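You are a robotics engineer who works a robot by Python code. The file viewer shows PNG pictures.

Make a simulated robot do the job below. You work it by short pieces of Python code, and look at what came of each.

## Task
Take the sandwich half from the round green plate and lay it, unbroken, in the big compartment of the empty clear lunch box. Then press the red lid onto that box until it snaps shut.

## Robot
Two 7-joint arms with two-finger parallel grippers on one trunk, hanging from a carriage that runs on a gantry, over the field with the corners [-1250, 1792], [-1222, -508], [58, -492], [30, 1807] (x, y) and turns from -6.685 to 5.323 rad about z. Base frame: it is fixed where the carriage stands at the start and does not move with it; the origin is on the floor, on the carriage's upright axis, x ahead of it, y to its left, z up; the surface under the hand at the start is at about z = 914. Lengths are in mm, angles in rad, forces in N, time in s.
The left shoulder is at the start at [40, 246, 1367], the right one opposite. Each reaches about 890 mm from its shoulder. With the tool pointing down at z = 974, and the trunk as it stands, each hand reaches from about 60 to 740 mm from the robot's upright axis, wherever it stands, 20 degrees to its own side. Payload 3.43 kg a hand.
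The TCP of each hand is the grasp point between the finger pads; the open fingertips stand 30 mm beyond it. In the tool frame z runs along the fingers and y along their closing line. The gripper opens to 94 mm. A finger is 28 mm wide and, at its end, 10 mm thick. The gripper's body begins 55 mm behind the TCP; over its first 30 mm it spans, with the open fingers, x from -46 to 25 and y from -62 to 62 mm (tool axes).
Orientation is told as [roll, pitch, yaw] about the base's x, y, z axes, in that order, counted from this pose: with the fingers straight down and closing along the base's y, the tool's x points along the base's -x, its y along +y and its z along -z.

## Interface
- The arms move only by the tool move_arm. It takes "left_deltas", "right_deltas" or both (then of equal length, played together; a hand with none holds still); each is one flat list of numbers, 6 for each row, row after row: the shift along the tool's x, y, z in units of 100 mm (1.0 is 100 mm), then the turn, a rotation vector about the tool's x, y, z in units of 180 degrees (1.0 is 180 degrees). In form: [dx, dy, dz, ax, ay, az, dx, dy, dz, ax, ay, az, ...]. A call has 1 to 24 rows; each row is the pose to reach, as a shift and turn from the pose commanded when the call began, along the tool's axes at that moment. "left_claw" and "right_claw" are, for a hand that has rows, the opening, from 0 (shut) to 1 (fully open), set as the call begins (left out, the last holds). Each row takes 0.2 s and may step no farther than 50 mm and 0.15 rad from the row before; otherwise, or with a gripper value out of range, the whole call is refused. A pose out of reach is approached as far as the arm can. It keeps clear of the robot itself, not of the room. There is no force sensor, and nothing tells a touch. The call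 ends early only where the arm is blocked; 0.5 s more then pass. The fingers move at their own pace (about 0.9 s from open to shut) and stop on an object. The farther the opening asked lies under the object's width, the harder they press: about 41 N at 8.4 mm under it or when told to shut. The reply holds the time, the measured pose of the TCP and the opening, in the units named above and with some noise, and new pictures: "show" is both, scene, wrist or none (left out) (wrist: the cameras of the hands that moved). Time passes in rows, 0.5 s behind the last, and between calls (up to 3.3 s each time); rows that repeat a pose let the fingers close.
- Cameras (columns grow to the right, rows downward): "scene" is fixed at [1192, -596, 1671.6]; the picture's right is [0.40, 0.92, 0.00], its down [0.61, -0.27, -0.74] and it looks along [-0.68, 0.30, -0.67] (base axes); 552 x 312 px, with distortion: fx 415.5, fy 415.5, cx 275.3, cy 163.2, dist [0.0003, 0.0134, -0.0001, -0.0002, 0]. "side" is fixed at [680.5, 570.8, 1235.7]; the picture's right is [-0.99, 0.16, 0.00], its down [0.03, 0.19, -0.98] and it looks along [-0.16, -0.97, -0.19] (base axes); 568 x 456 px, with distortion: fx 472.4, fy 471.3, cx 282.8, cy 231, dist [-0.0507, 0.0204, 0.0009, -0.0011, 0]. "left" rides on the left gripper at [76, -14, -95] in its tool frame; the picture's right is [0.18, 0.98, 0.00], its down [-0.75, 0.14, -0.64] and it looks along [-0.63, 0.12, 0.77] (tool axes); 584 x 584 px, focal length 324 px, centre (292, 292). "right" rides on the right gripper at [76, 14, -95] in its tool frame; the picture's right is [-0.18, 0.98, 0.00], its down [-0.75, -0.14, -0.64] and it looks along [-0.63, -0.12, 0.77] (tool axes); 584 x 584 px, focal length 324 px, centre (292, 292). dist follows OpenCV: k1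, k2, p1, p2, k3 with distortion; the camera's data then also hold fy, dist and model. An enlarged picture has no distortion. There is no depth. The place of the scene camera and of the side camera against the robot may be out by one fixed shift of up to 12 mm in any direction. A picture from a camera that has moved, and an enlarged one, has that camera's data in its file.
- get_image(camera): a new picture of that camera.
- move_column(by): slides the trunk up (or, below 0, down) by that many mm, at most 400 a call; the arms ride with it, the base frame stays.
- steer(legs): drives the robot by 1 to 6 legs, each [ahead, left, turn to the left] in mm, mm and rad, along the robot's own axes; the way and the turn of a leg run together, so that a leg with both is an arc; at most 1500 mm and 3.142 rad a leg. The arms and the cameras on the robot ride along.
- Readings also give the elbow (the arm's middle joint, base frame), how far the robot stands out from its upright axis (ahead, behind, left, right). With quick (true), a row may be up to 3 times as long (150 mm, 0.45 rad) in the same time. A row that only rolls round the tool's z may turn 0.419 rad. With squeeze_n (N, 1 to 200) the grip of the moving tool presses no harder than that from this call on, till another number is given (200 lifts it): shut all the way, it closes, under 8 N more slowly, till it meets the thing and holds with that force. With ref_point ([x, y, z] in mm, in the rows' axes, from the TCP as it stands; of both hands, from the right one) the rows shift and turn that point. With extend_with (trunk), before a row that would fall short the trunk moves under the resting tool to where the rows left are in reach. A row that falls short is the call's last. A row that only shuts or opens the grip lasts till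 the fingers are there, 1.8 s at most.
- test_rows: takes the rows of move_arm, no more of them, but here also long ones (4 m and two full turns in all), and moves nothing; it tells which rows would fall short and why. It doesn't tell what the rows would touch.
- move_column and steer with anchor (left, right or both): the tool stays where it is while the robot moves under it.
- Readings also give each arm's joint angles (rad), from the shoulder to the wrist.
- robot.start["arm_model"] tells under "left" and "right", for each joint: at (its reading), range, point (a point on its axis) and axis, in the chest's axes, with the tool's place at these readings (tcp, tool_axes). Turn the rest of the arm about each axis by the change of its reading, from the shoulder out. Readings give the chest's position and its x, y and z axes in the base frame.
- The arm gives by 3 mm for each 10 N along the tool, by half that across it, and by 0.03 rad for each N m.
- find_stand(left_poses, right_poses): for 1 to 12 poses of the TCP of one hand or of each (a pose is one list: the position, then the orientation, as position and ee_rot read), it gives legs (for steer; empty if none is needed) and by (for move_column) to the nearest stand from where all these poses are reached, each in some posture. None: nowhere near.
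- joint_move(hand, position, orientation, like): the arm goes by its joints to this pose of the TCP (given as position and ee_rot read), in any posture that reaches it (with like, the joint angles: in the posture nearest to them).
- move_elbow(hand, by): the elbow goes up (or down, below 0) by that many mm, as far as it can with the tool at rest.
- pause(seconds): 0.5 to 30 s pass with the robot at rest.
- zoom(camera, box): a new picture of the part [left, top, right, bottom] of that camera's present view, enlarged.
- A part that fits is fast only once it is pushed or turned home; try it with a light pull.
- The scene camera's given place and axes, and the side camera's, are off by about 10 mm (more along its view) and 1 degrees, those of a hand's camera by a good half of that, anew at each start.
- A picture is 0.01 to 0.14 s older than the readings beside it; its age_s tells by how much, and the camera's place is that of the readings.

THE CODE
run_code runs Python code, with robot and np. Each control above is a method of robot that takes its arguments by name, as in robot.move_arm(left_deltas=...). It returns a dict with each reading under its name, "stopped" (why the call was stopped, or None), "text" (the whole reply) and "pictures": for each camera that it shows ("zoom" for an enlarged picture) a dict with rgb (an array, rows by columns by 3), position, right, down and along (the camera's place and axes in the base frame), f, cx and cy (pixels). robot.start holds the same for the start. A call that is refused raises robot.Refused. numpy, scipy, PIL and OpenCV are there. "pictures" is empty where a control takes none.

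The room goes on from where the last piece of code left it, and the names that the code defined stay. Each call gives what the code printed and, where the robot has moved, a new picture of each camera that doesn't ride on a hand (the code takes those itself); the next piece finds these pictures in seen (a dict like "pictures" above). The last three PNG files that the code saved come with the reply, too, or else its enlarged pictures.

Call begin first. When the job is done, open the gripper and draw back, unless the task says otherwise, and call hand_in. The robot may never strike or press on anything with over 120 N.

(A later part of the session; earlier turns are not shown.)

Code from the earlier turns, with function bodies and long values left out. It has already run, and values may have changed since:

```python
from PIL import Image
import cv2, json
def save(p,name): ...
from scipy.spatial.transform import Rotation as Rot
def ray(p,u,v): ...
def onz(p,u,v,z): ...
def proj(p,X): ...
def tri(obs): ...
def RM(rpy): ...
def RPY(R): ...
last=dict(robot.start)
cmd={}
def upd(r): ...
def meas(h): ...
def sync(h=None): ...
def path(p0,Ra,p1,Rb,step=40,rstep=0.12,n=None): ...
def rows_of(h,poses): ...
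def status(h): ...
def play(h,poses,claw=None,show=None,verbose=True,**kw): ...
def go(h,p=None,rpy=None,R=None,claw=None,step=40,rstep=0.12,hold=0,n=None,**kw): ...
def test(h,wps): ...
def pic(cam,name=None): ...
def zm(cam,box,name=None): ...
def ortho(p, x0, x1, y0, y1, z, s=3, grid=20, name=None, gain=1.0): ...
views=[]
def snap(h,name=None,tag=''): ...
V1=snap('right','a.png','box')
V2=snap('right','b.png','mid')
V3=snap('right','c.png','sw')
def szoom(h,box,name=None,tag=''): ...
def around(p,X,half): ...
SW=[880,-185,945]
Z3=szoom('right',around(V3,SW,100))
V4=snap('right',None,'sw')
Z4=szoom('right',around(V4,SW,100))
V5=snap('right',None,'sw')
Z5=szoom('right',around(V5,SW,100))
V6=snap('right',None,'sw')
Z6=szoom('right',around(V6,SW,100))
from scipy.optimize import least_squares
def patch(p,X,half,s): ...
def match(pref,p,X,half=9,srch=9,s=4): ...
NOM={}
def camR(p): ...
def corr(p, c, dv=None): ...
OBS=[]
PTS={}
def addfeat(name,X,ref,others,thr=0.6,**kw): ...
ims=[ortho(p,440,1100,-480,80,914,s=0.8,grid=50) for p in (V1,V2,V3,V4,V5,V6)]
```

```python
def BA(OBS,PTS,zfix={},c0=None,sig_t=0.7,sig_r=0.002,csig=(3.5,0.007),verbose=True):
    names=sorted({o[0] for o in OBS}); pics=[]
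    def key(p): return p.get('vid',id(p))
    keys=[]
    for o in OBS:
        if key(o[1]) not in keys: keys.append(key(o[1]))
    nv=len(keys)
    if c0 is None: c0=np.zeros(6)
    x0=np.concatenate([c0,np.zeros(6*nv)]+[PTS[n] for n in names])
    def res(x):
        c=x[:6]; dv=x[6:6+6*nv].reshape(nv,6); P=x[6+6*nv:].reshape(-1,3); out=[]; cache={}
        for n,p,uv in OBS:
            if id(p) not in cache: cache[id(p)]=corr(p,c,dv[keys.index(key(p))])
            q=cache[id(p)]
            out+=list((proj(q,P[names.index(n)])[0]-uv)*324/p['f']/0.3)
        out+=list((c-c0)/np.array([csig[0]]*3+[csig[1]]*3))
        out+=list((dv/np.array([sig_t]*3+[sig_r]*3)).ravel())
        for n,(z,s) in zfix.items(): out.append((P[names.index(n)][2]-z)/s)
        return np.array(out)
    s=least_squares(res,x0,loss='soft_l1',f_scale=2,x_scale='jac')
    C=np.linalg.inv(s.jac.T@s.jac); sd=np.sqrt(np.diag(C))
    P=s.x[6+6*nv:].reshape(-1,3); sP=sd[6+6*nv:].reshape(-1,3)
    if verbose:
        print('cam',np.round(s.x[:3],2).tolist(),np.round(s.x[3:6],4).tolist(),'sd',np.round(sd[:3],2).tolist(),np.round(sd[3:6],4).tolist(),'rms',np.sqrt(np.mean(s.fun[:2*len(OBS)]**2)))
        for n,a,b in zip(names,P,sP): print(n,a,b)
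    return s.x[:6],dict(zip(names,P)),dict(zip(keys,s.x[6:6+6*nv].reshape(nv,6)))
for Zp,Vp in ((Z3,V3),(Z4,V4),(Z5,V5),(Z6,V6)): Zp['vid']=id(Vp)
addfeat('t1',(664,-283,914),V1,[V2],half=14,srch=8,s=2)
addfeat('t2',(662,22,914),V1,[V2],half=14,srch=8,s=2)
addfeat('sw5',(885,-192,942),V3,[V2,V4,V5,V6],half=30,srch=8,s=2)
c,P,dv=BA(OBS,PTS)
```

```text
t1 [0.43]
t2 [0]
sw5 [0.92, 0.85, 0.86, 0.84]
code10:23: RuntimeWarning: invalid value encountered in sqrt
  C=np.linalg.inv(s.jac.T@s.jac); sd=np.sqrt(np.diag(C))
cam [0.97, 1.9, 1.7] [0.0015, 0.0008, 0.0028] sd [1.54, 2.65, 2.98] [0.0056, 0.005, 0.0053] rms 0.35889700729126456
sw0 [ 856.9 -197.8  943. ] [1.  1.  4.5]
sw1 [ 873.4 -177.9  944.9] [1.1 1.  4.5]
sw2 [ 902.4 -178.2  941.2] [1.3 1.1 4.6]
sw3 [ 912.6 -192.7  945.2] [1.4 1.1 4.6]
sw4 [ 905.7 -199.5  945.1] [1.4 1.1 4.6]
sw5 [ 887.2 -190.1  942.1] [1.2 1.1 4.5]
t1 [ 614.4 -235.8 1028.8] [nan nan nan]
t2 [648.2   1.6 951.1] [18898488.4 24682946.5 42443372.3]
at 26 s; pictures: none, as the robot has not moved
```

```python
OBS=[o for o in OBS if o[0] not in('t1','t2')]; PTS.pop('t1'); PTS.pop('t2')
vid=[0]
def avgcam(ps):
    pos=np.mean([p['position'] for p in ps],0); M=np.mean([camR(p) for p in ps],0); U,_,Vt=np.linalg.svd(M); return pos,U@Vt
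def snap(h,name=None,tag='',n=5,mosaic=True):
    # a sharp picture (4 enlarged quarters are not needed: one 2x picture of the upper part), with the pose averaged over several readings
    upd(robot.pause(seconds=0.8))
    ps=[robot.get_image(camera=h)['pictures'][h] for i in range(n)]
    pos,Rc=avgcam(ps); p=dict(ps[-1])
    p['rgb']=np.mean([q['rgb'].astype(float) for q in ps],0).round().astype(np.uint8)
    p['position']=pos; p['right'],p['down'],p['along']=Rc.T
    p['hand']=h; p['tcp']=meas(h); p['tag']=tag; vid[0]+=1; p['vid']=vid[0]
    views.append(p)
    if name: save(p,name)
    return p
def szoom(V,box,name=None):
    r=robot.zoom(camera=V['hand'],box=[int(b) for b in box]); p=r['pictures']['zoom']
    for k in('hand','tcp','tag','vid','position','right','down','along'): p[k]=V[k]
    if name: save(p,name)
    return p
BX=[612,-180,950]
B=[];BZ=[]
for pos,yaw in (([560,-180,1130],0),([600,-180,1140],0.9),([590,-200,1140],-0.9),([520,-180,1060],0)):
    go('right',[cmd['right'][0][0],cmd['right'][0][1],max(1130,cmd['right'][0][2])],verbose=False)
    go('right',pos,[0,0,yaw]); V=snap('right',None,'box'); B.append(V); BZ.append(szoom(V,around(V,BX,160)))
ims=[ortho(p,480,750,-280,-80,960,s=2.5,grid=20) for p in BZ]
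Image.fromarray(np.hstack(ims[:2])).save('a.png');Image.fromarray(np.hstack(ims[2:])).save('b.png')
Zs=zm('side',[170,270,330,370],'c.png')
```

```text
right pos [ 571.  -180.5 1130.7] rot [0.002, -0.001, -0.003] open 94.1 elbow [465.2, -449.0, 1412.5] t 28.4
  err [11.  -0.5  0.7] time_s: 28.4
left_position: [129.8, 243.1, 1120.0]
left_ee_rot: [0.0, 0.0, 1.042]
left_opening: 94.0
left_joint angles: [2.539, 0.302, -2.299, 2.321, -0.712, 0.461, -2.836]
left_elbow: [-110.4, 273.3, 1558.1]
right_position: [571.0, -180.5, 1130.7]
right_ee_rot: [0.002, -0.001, -0.003]
right_opening: 94.1
right_joint angles: [0.958, 2.175, -0.834, 2.423, -1.447, 0.374, 3.012]
right_elbow: [465.2, 
right pos [ 611.6 -179.3 1139.9] rot [0.005, -0.001, 0.902] open 94.1 elbow [458.1, -423.1, 1466.7] t 31.6
  err [11.6  0.7 -0.1] time_s: 31.6
left_position: [129.7, 242.2, 1120.1]
left_ee_rot: [0.0, 0.0, 1.042]
left_opening: 94.0
left_joint angles: [2.543, 0.302, -2.297, 2.321, -0.712, 0.464, -2.836]
left_elbow: [-113.9, 272.4, 1557.2]
right_position: [611.6, -179.3, 1139.9]
right_ee_rot: [0.005, -0.001, 0.902]
right_opening: 94.1
right_joint angles: [0.689, 2.269, -0.75, 2.281, -1.258, 0.433, 2.018]
right_elbow: [458.1, -4
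right pos [ 606.3 -192.6 1139.6] rot [0.002, 0.001, -0.137] open 94.1 elbow [463.4, -445.7, 1421.9] t 35.0
  err [16.3  7.4 -0.4] time_s: 35.0
left_position: [129.8, 242.4, 1120.0]
left_ee_rot: [0.0, 0.0, 1.042]
left_opening: 94.0
left_joint angles: [2.539, 0.3, -2.299, 2.321, -0.712, 0.459, -2.836]
left_elbow: [-110.3, 273.1, 1558.7]
right_position: [606.3, -192.6, 1139.6]
right_ee_rot: [0.002, 0.001, -0.137]
right_opening: 94.1
right_joint angles: [0.92, 2.185, -0.841, 2.288, -1.45, 0.38, 3.011]
right_elbow: [463.4, -445.7
right pos [ 543.8 -226.9 1059.5] rot [0.0, 0.0, 0.766] open 94.1 elbow [425.1, -474.6, 1413.4] t 38.2
  err [ 23.8 -46.9  -0.5] time_s: 38.2
left_position: [129.8, 242.4, 1120.3]
left_ee_rot: [0.0, 0.0, 1.042]
left_opening: 94.0
left_joint angles: [2.546, 0.304, -2.295, 2.321, -0.714, 0.468, -2.836]
left_elbow: [-114.7, 271.9, 1557.5]
right_position: [543.8, -226.9, 1059.5]
right_ee_rot: [0.0, 0.0, 0.766]
right_opening: 94.1
right_joint angles: [1.023, 2.314, -1.211, 2.512, -1.241, 0.161, 2.136]
right_elbow: [425.1, -474.6
at 39 s; pictures: scene, side, a.png, b.png, c.png
```

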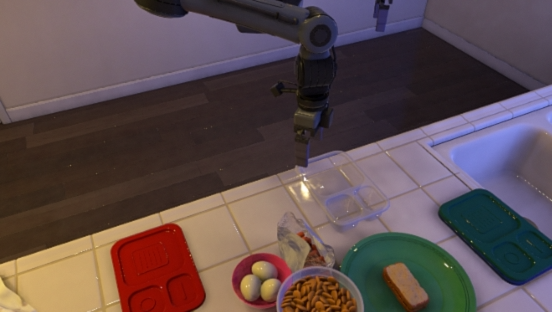

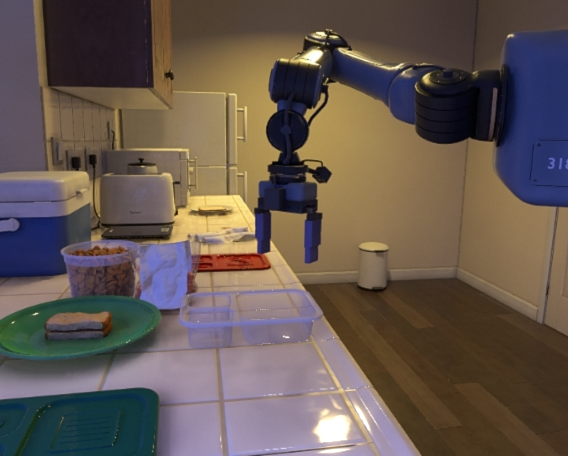

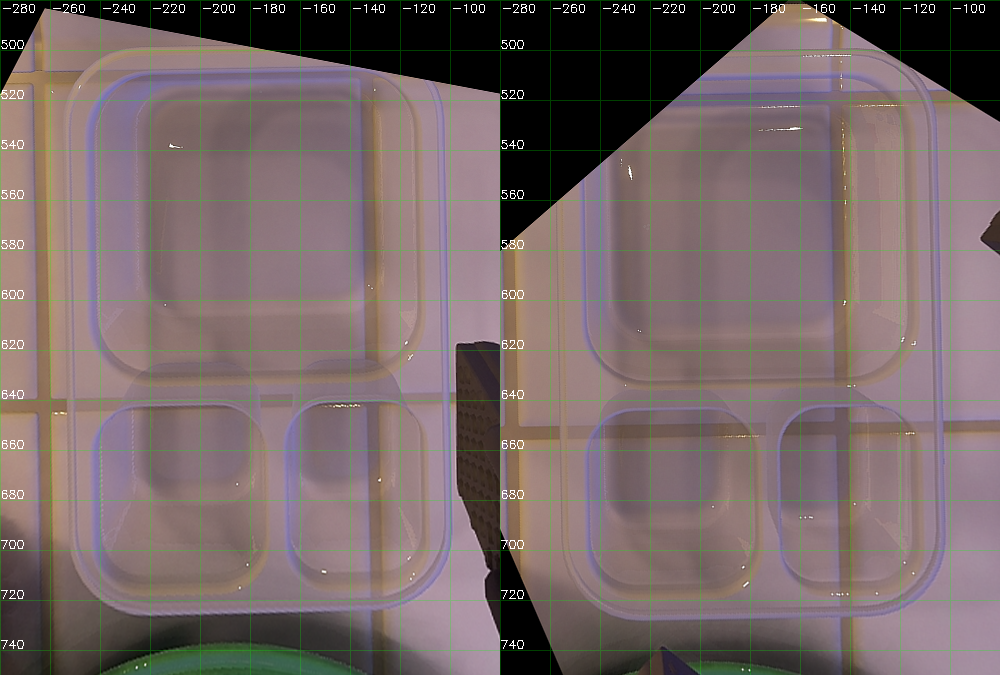

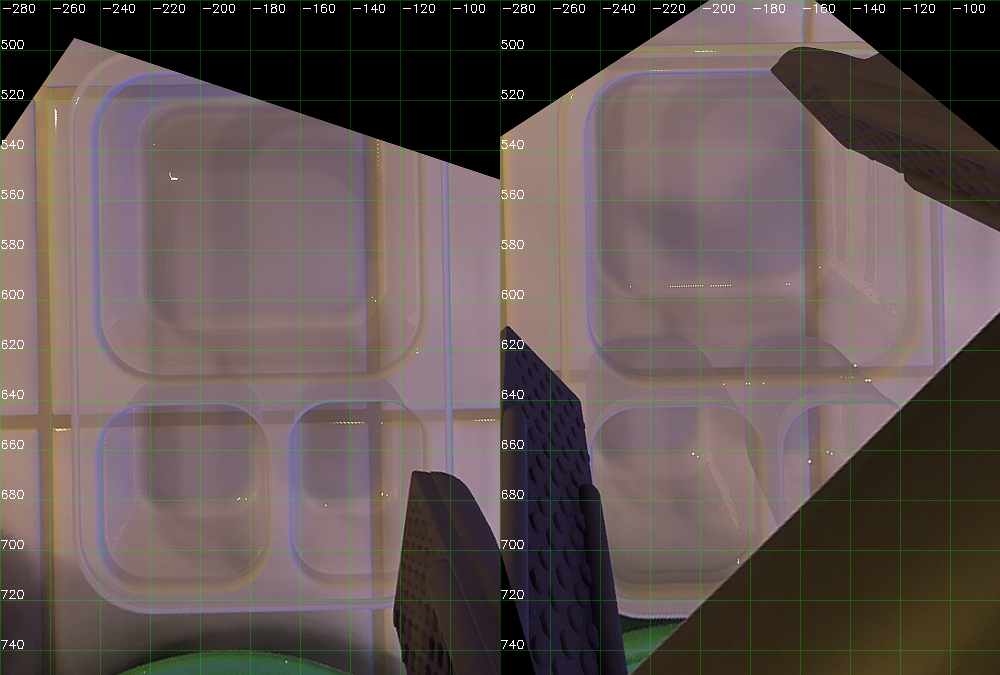

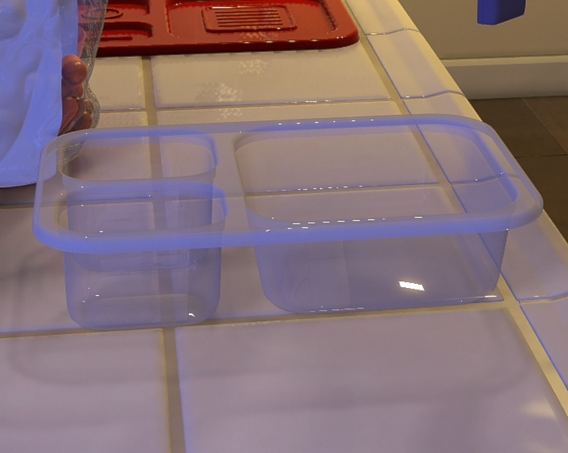

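```python
def avgpose(h,n=6):
    ps=[];Rs=[]
    for i in range(n):
        upd(robot.pause(seconds=0.5)); p,R=meas(h); ps.append(p);Rs.append(R)
    U,_,Vt=np.linalg.svd(np.mean(Rs,0)); return np.mean(ps,0),U@Vt
def rsync(h,n=6): cmd[h]=avgpose(h,n); print('sync',h,cmd[h][0],np.round(RPY(cmd[h][1]),4).tolist())
class Short(Exception): pass
def play(h,poses,claw=None,show=None,verbose=True,tol=5,check=True,**kw):
    r=None
    for i in range(0,len(poses),24):
        ch=poses[i:i+24]
        a={h+'_deltas':rows_of(h,ch)}
        if check:
            t=robot.test_rows(**a)['text']
            if 'short' in t and 'would fall short' in t: raise Short(t)
        if claw is not None: a[h+'_claw']=float(claw)
        if show and i+24>=len(poses): a['show']=show
        a.update(kw)
        r=upd(robot.move_arm(**a))
        cmd[h]=ch[-1]
        e=meas(h)[0]-cmd[h][0]; er=np.linalg.norm(Rot.from_matrix(meas(h)[1].T@cmd[h][1]).as_rotvec())
        extra=[l for l in r['text'].split('\n') if not l.startswith(('time_s','left_','right_','trunk travel','robot x','stands out','chest'))]
        if extra: print('MSG',extra)
        if r['stopped'] or np.linalg.norm(e)>tol or er>0.05:
            print('STOPPED',r['stopped'],e,er,r['text']); raise Short('off')
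    if verbose: status(h)
    return r
rsync('right')
print(test('right',[([700,-190,1100],[0,0,0.3])])['text'])
go('right',[620,-200,1100],[0,0,0.6])
go('right',[760,-190,1090],[0,0,0])
go('right',[887,-190.5,1030],[0,0,-0.02],claw=0.72)
print(last['right_joint angles'])
test('right',[([887,-190.5,990],[0,0,-0.02]),([887,-190.5,945],[0,0,-0.02])])
V=snap('right','a.png','sw'); Z=szoom(V,[150,60,450,360],'b.png')
```

```text
sync right [ 543.8 -227.  1059.6] [0.0, 0.004, 0.762]
every row is in reach
every row is in reach
MSG ["right joints allow a turn about the tool's z of: [0.698, -5.236]"]
right pos [ 620.1 -199.4 1099.9] rot [0.006, -0.004, 0.603] open 94.1 elbow [464.8, -431.9, 1448.1] t 43.1
MSG ["right joints allow a turn about the tool's z of: [0.349, -6.109]"]
right pos [ 758.3 -191.5 1091.5] rot [0.003, 0.0, -0.005] open 94.1 elbow [538.0, -367.8, 1427.4] t 44.5
MSG ["right joints allow a turn about the tool's z of: [0.698, -6.283]"]
right pos [ 885.6 -190.2 1032.2] rot [-0.001, 0.0, -0.012] open 68.0 elbow [601.7, -256.1, 1380.2] t 45.8
[-0.66, 1.981, -0.079, 1.031, -1.021, 0.66, 2.405]
every row is in reach
at 47 s; pictures: scene, side, a.png, b.png
```

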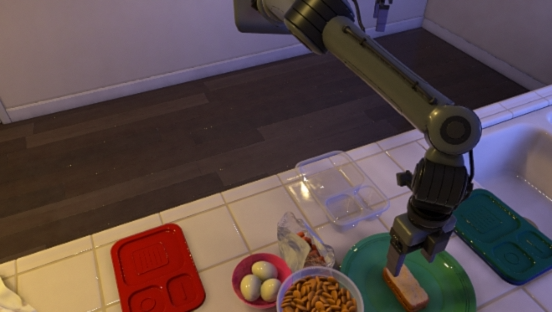

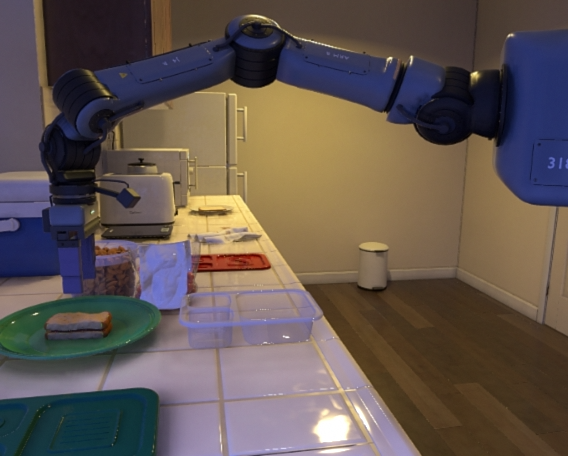

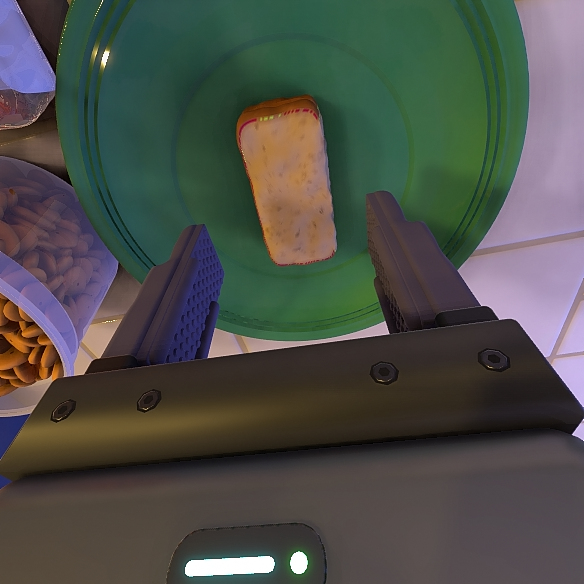

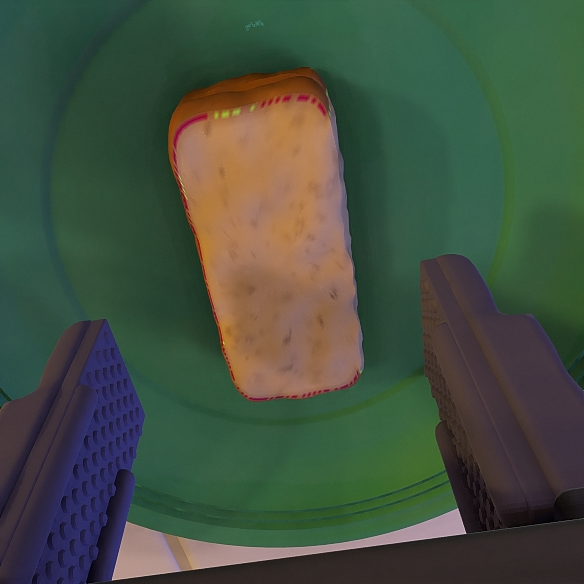

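```python
Z7=Z
go('right',[887,-190.5,975],step=15)
V8=snap('right',None,'sw'); Z8=szoom(V8,[150,80,450,380],'a.png')
pm,Rm=avgpose('right'); print(pm,RPY(Rm).round(4).tolist(),cmd['right'][0])
Zs=zm('side',[20,270,140,360],'b.png')
ortho(Z8,820,950,-250,-130,943,s=5,grid=10,name='c.png',gain=1.3)
for i,X in enumerate([(855,-200,942),(872,-180,942),(900,-180,942),(912,-195,942),(905,-202,942)]):
    for p in (Z7,Z8):
        uv,s=match(Z3,p,X,half=8,srch=6)
        if s>0.7: OBS.append(('sw%d'%i,p,uv))
c,P,dv=BA(OBS,PTS)
```

```text
MSG ["right joints allow a turn about the tool's z of: [0.698, -6.283]"]
right pos [ 884.6 -188.5  977.3] rot [0.001, -0.001, -0.022] open 68.0 elbow [610.7, -251.9, 1355.4] t 47.9
[ 884.3 -188.8  977.3] [0.001, -0.001, -0.022] [ 887.  -190.5  975. ]
cam [1.68, 2.46, 2.19] [0.003, -0.0014, 0.0024] sd [1.28, 2.62, 3.0] [0.0041, 0.0038, 0.0052] rms 0.3579241972475049
sw0 [ 856.3 -197.5  945.2] [1.  1.  4.1]
sw1 [ 872.7 -177.8  947. ] [1.  1.  4.1]
sw2 [ 901.3 -178.1  943.6] [1.1 1.  4.1]
sw3 [ 911.5 -192.5  947.3] [1.2 1.1 4.2]
sw4 [ 904.7 -199.3  947.2] [1.2 1.1 4.2]
sw5 [ 886.3 -189.9  944.1] [1.1 1.  4.2]
at 52 s; pictures: scene, side, a.png, b.png, c.png
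```

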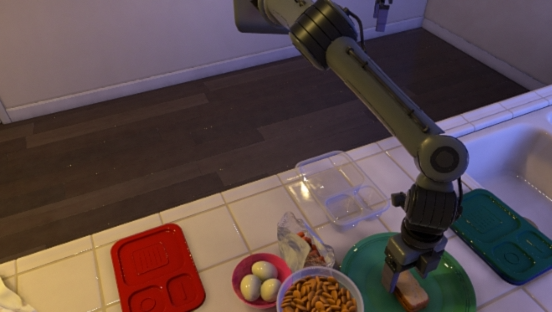

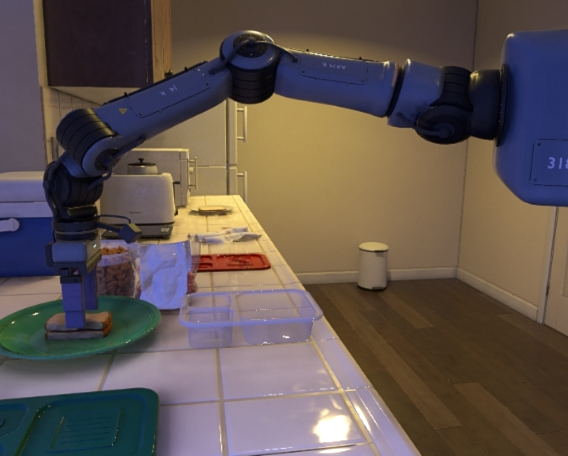

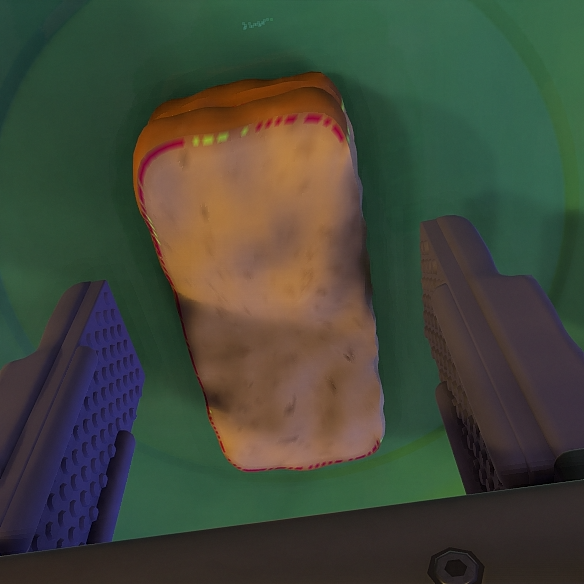

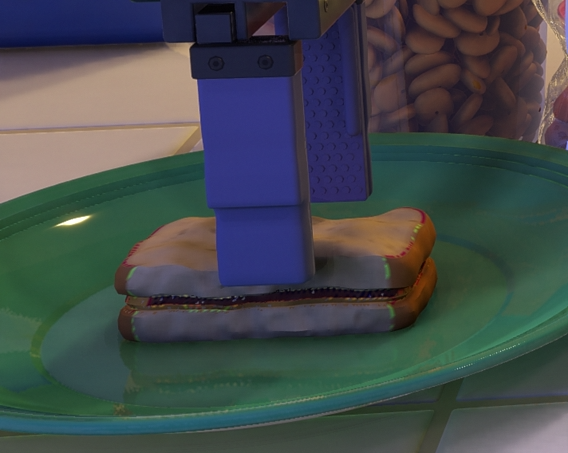

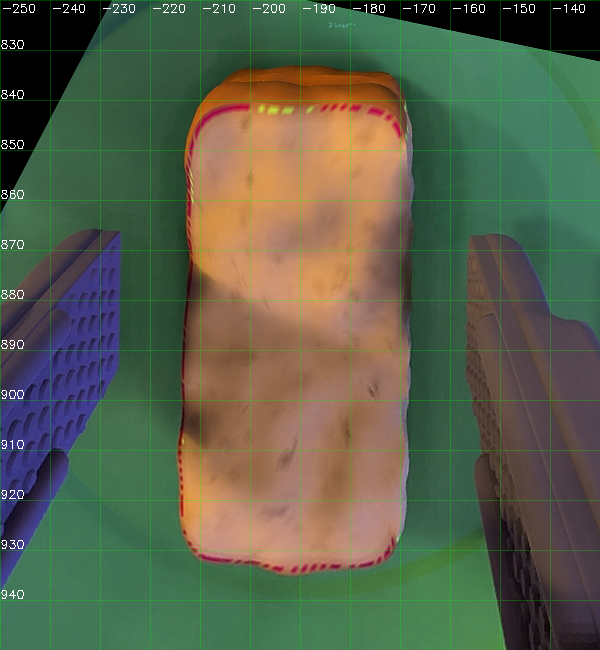

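```python
cmd['right']=(pm,Rm)
go('right',[888,-188.8,953.5],step=8)
V9=snap('right',None,'sw'); Z9=szoom(V9,[150,80,450,380],'a.png')
pm,Rm=avgpose('right'); print(pm,RPY(Rm).round(4).tolist(),cmd['right'][0])
Zs=zm('side',[20,270,140,360],'b.png')
```

```text
MSG ["right joints allow a turn about the tool's z of: [0.524, -6.283]"]
right pos [ 888.8 -189.7  951.5] rot [0.001, -0.001, -0.02] open 68.0 elbow [614.0, -240.7, 1340.9] t 52.8
[ 888.9 -189.8  951.8] [0.001, -0.001, -0.022] [ 888.  -188.8  953.5]
at 57 s; pictures: scene, side, a.png, b.png
```

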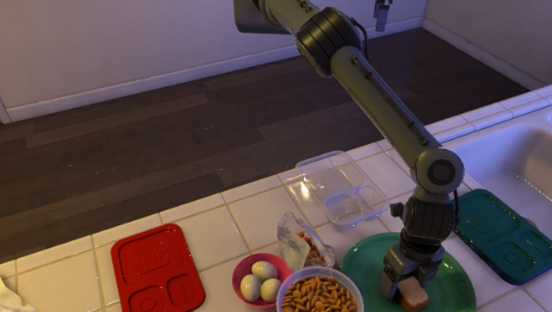

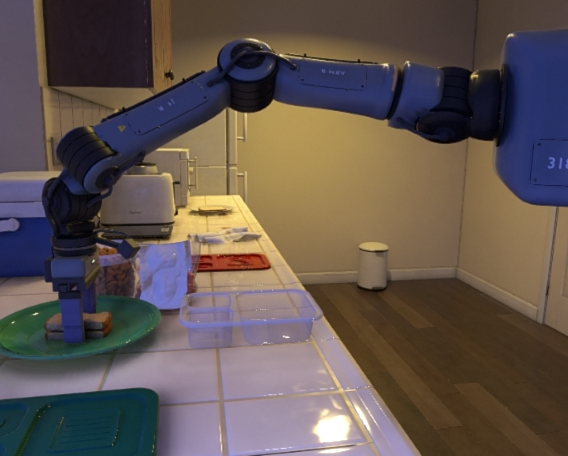

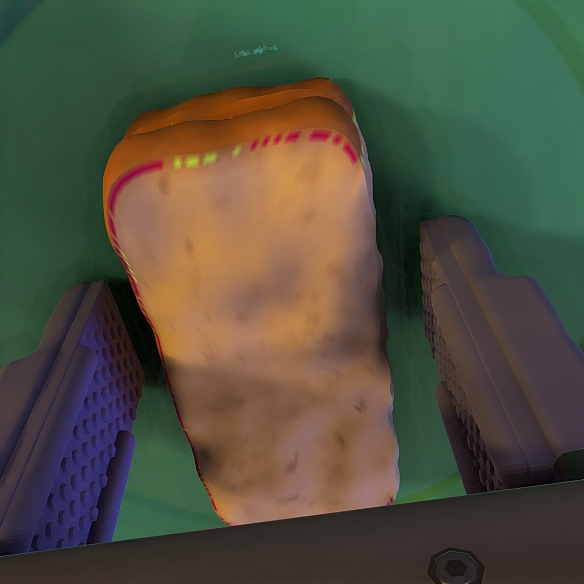

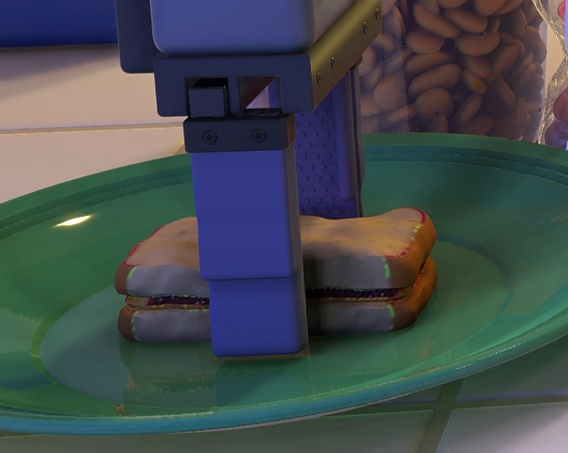

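```python
r=go('right',claw=0.0,hold=8,squeeze_n=4)
for i in range(3):
    upd(robot.pause(seconds=0.7)); print(last['right_opening'],last['right_position'])
V9=snap('right',None,'sw'); Z9=szoom(V9,[150,80,450,380],'a.png')
Zs=zm('side',[20,270,140,360],'b.png')
```

```text
MSG ["right joints allow a turn about the tool's z of: [0.524, -6.283]"]
right pos [ 888.9 -189.7  951.6] rot [0.001, -0.001, -0.02] open 27.7 elbow [611.4, -240.8, 1338.4] t 62.6
27.4 [888.9, -189.7, 951.6]
27.6 [888.9, -189.8, 951.6]
27.6 [888.9, -189.8, 951.6]
at 66 s; pictures: scene, side, a.png, b.png
```

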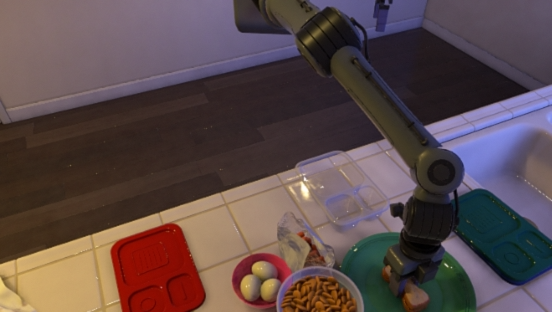

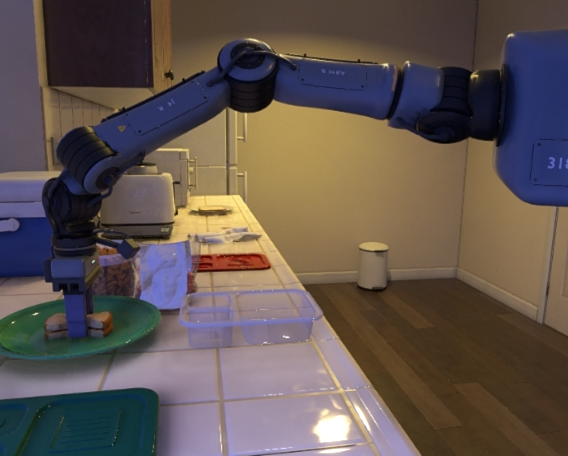

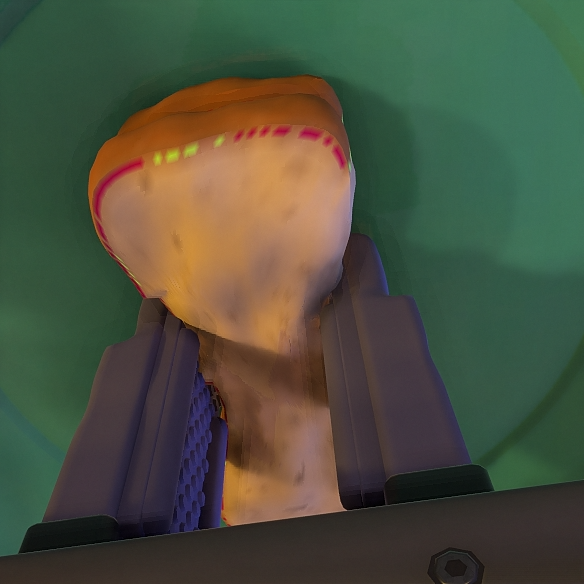

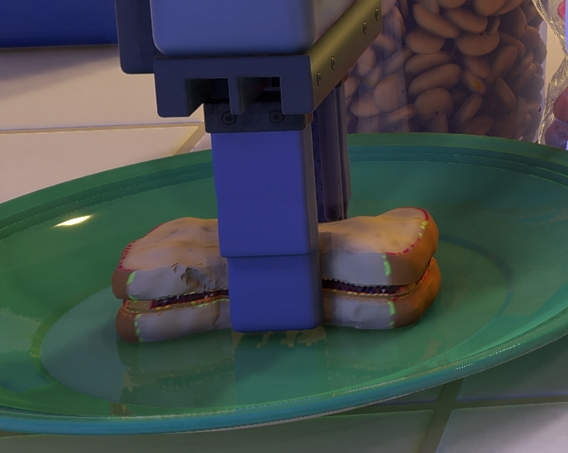

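```python
r=go('right',claw=36/94,hold=3)
V9=snap('right',None,'sw'); Z9=szoom(V9,[150,80,450,380],'a.png'); print(last['right_opening'])
Zs=zm('side',[20,270,140,360],'b.png')
```

```text
MSG ["right joints allow a turn about the tool's z of: [0.524, -6.283]"]
right pos [ 888.9 -189.7  951.6] rot [0.001, -0.001, -0.02] open 36.5 elbow [611.4, -240.8, 1338.4] t 66.9
36.3
at 68 s; pictures: scene, side, a.png, b.png
```

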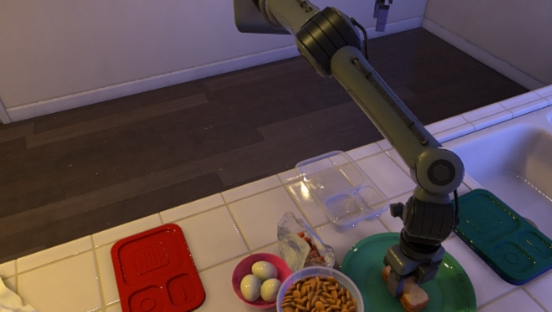

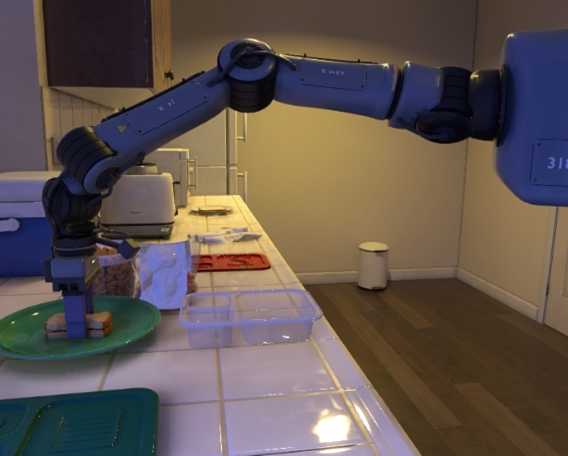

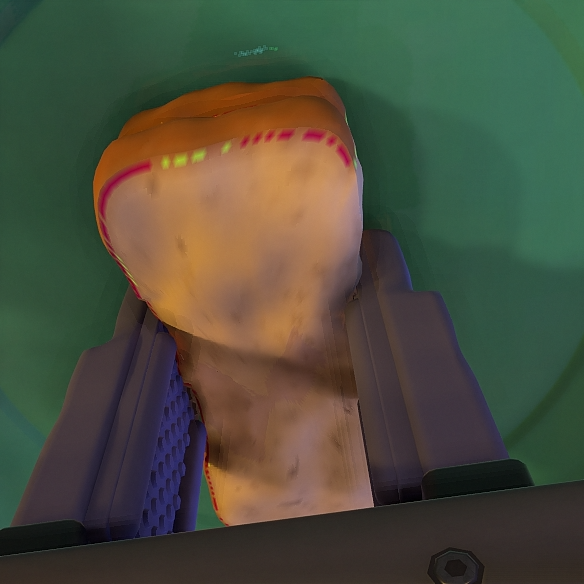

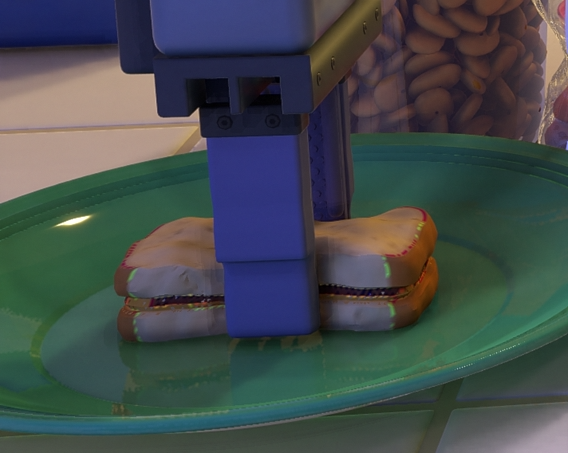

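```python
go('right',[888,-188.8,980],step=4)
V9=snap('right',None,'sw'); Z9=szoom(V9,[150,80,450,380],'a.png'); print(last['right_opening'])
Zs=zm('side',[20,270,140,360],'b.png')
```

```text
MSG ["right joints allow a turn about the tool's z of: [0.698, -6.283]"]
right pos [ 888.1 -189.2  980.3] rot [0.004, -0.006, -0.018] open 37.5 elbow [608.4, -246.5, 1351.0] t 69.6
34.2
at 70 s; pictures: scene, side, a.png, b.png
```

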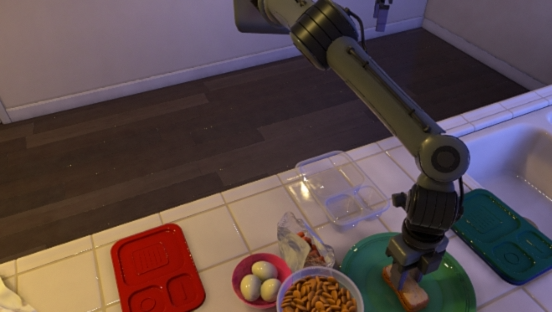

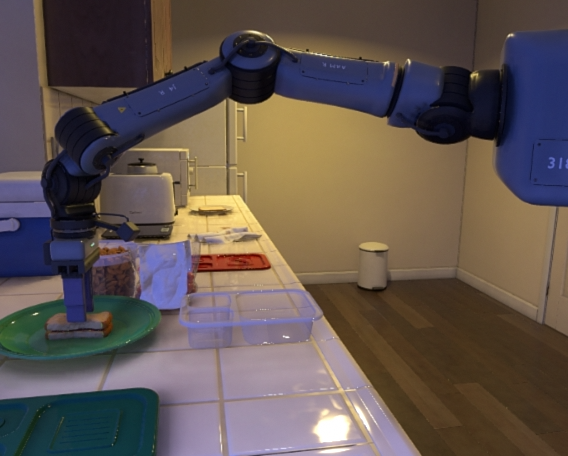

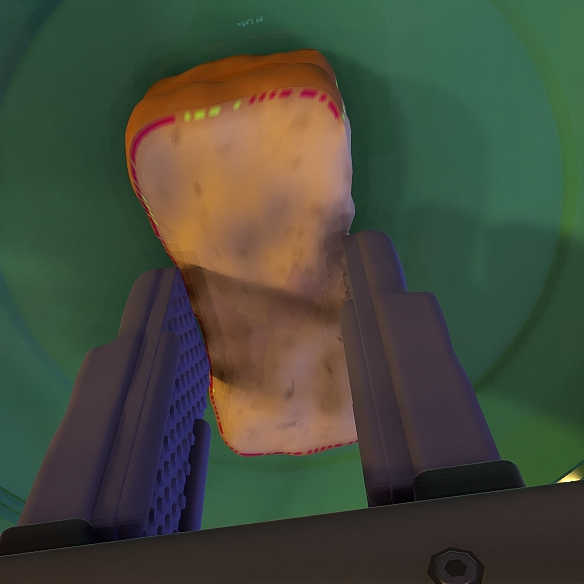

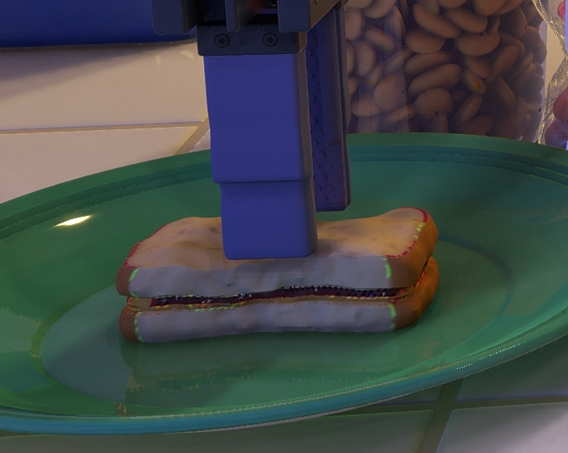

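```python
for i in range(4):
    upd(robot.pause(seconds=0.5)); print(last['right_opening'])
go('right',[888,-188.8,990],step=5,claw=0.72,hold=3)
V9=snap('right',None,'sw'); Z9=szoom(V9,[150,60,450,360],'a.png'); print(last['right_opening'])
a=ortho(Z8,820,950,-250,-130,943,s=5,grid=10,gain=1.3);b=ortho(Z9,820,950,-250,-130,943,s=5,grid=10,gain=1.3)
Image.fromarray(np.hstack([a,b])).save('c.png')
Zs=zm('side',[20,270,140,360],'b.png')
```

```text
36.6
36.6
36.6
36.6
MSG ["right joints allow a turn about the tool's z of: [0.698, -6.283]"]
right pos [ 888.1 -189.7  990. ] rot [0.002, -0.006, -0.018] open 67.3 elbow [607.3, -248.5, 1358.3] t 73.5
67.3
at 74 s; pictures: scene, side, a.png, c.png, b.png
```

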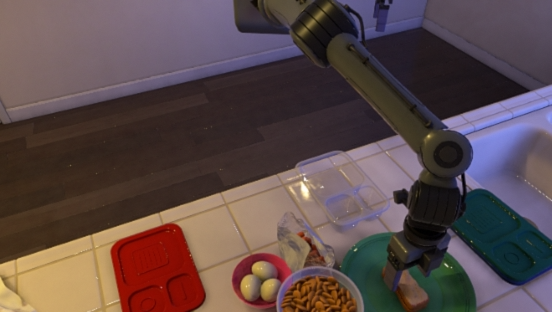

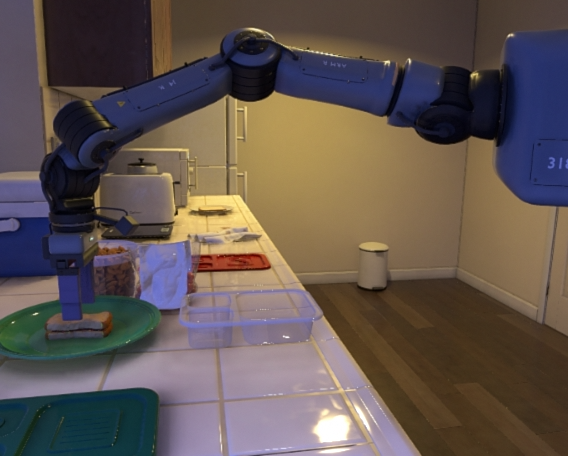

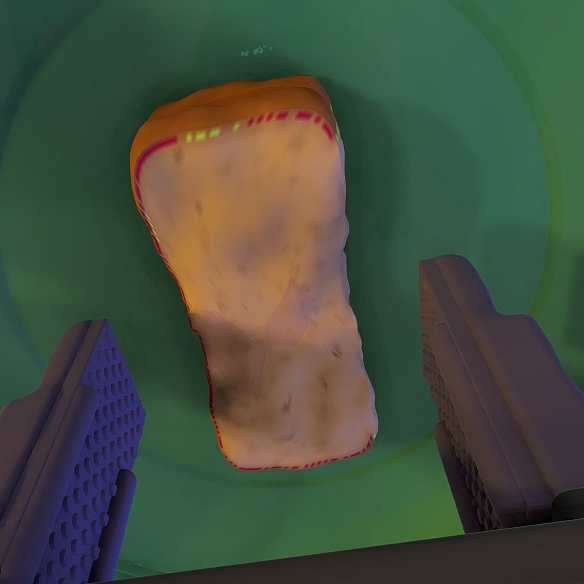

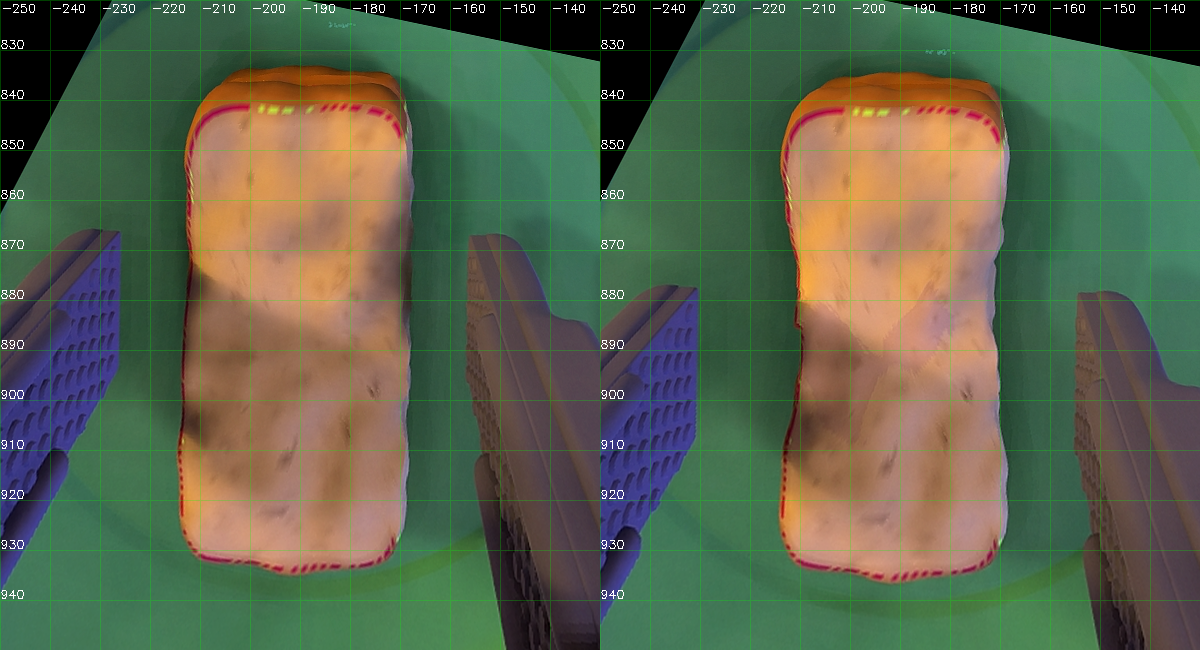

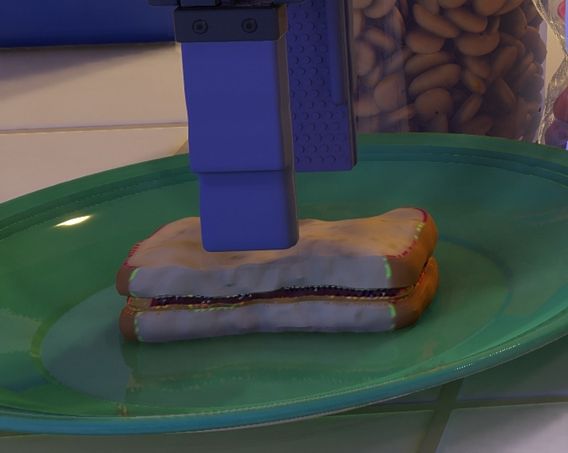

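```python
go('right',[888,-188.8,1005],step=5,verbose=False)
def watch(n,h='right'):
    o=[]
    for i in range(n):
        upd(robot.pause(seconds=0.5)); o.append(last[h+'_opening'])
    print(o)
z6=[0.]*6
r=upd(robot.move_arm(right_deltas=z6,right_claw=36/94)); print(r['time_s'],r['right_opening']); watch(8)
r=upd(robot.move_arm(right_deltas=z6)); print(r['time_s'],r['right_opening']); watch(8)
r=upd(robot.move_arm(right_deltas=[0,0,-0.02,0,0,0])); print(r['time_s'],r['right_opening']); watch(8)
r=upd(robot.move_arm(right_deltas=[0,0,0.02,0,0,0])); print(r['time_s'],r['right_opening']); watch(8)
r=upd(robot.move_arm(right_deltas=z6,right_claw=0.7)); print(r['time_s'],r['right_opening']); watch(4)
r=upd(robot.move_arm(right_deltas=z6,right_claw=0,squeeze_n=2)); print(r['time_s'],r['right_opening']); watch(12)
r=upd(robot.move_arm(right_deltas=z6,right_claw=0.62)); print(r['time_s'],r['right_opening']); watch(6)
```

```text
MSG ["right joints allow a turn about the tool's z of: [0.698, -6.283]"]
79.1 35.9
[35.9, 35.9, 35.9, 35.9, 35.9, 35.9, 35.9, 35.9]
83.4 35.9
[35.9, 35.9, 35.9, 35.9, 35.9, 35.9, 35.9, 35.9]
87.9 35.9
[35.9, 35.9, 35.9, 35.9, 35.9, 35.9, 35.9, 35.9]
92.5 35.9
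[35.9, 35.9, 35.9, 35.9, 35.9, 35.9, 35.9, 35.9]
97.5 65.8
[65.8, 65.8, 65.8, 65.8]
105.1 11.9
[0.0, 0.0, 0.0, 0.0, 0.0, 0.0, 0.0, 0.0, 0.0, 0.0, 0.0, 0.0]
112.5 58.2
[58.2, 58.2, 58.2, 58.2, 58.2, 58.2]
at 116 s; pictures: scene, side
```

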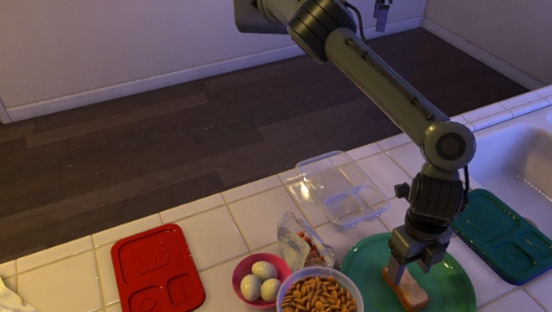

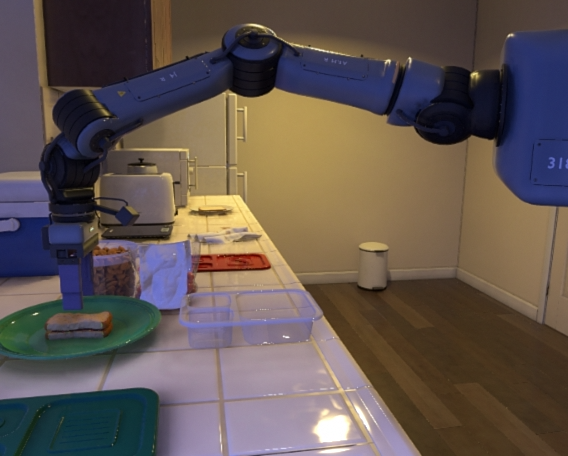

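```python
go('right',[888,-189.3,975],step=10,verbose=False)
go('right',[887.3,-188.8,953.7],step=6)
r=upd(robot.move_arm(right_deltas=z6,right_claw=0,squeeze_n=2)); print(r['time_s'],r['right_opening']); watch(4)
Zs=zm('side',[20,270,140,360],'a.png')
go('right',[887.3,-188.8,961],step=3); watch(2)
Zs=zm('side',[20,270,140,360],'b.png')
Z=zm('right',[150,80,450,380],'c.png')
```

```text
MSG ["right joints allow a turn about the tool's z of: [0.698, -6.283]"]
MSG ["right joints allow a turn about the tool's z of: [0.524, -6.283]"]
right pos [ 887.3 -189.5  952.4] rot [0.004, -0.006, -0.018] open 58.2 elbow [611.1, -241.5, 1340.5] t 118.1
121.0 37.2
[33.7, 33.6, 33.6, 33.6]
MSG ["right joints allow a turn about the tool's z of: [0.698, -6.283]"]
right pos [ 887.2 -190.1  960.6] rot [0.002, -0.006, -0.018] open 33.7 elbow [610.8, -243.3, 1341.1] t 124.0
[33.7, 33.7]
at 125 s; pictures: scene, side, a.png, b.png, c.png
```

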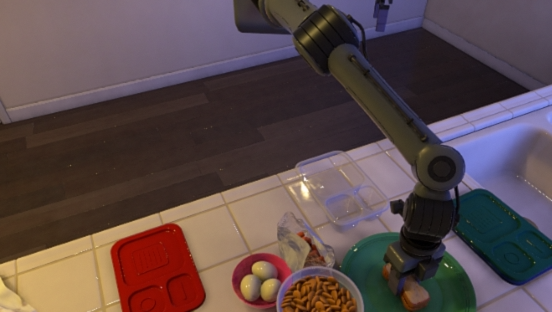

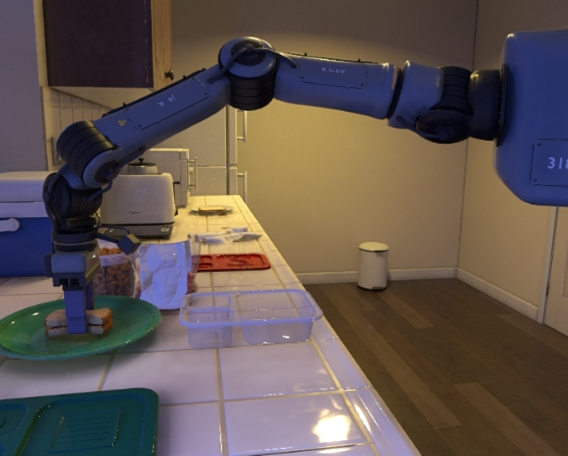

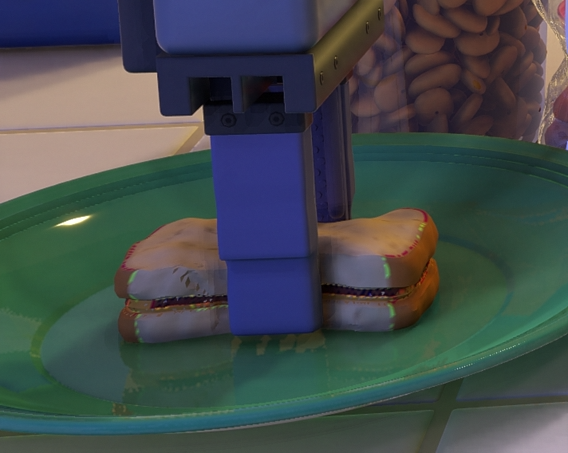

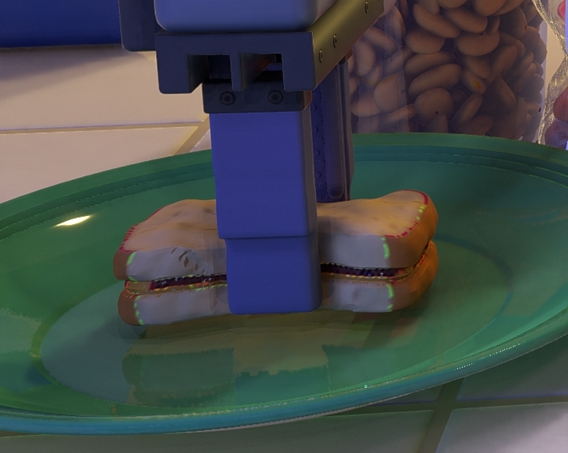

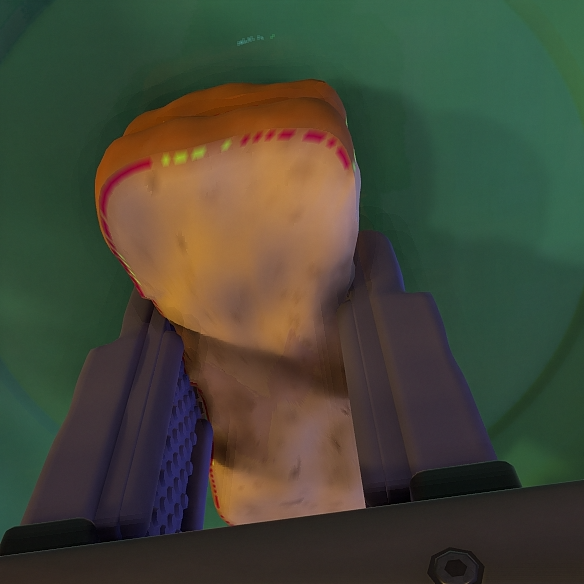

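```python
watch(4)
Zs=zm('side',[20,270,140,360],'b.png')
ims=[ortho(corr(p,c),490,660,-270,-90,917,s=3,grid=20) for p in BZ[:3]]
Image.fromarray(np.hstack(ims)).save('a.png')
for yaw in (0,0.5,1.57):
    test('right',[([887,-189,1015],[0,0,0]),([750,-185,1015],[0,0,yaw/2]),([650,-185,1015],[0,0,yaw]),([571,-180,1015],[0,0,yaw]),([571,-180,948],[0,0,yaw])])
```

```text
[33.7, 33.7, 33.7, 33.7]
every row is in reach
every row is in reach
every row is in reach
at 127 s; pictures: scene, side, b.png, a.png
```

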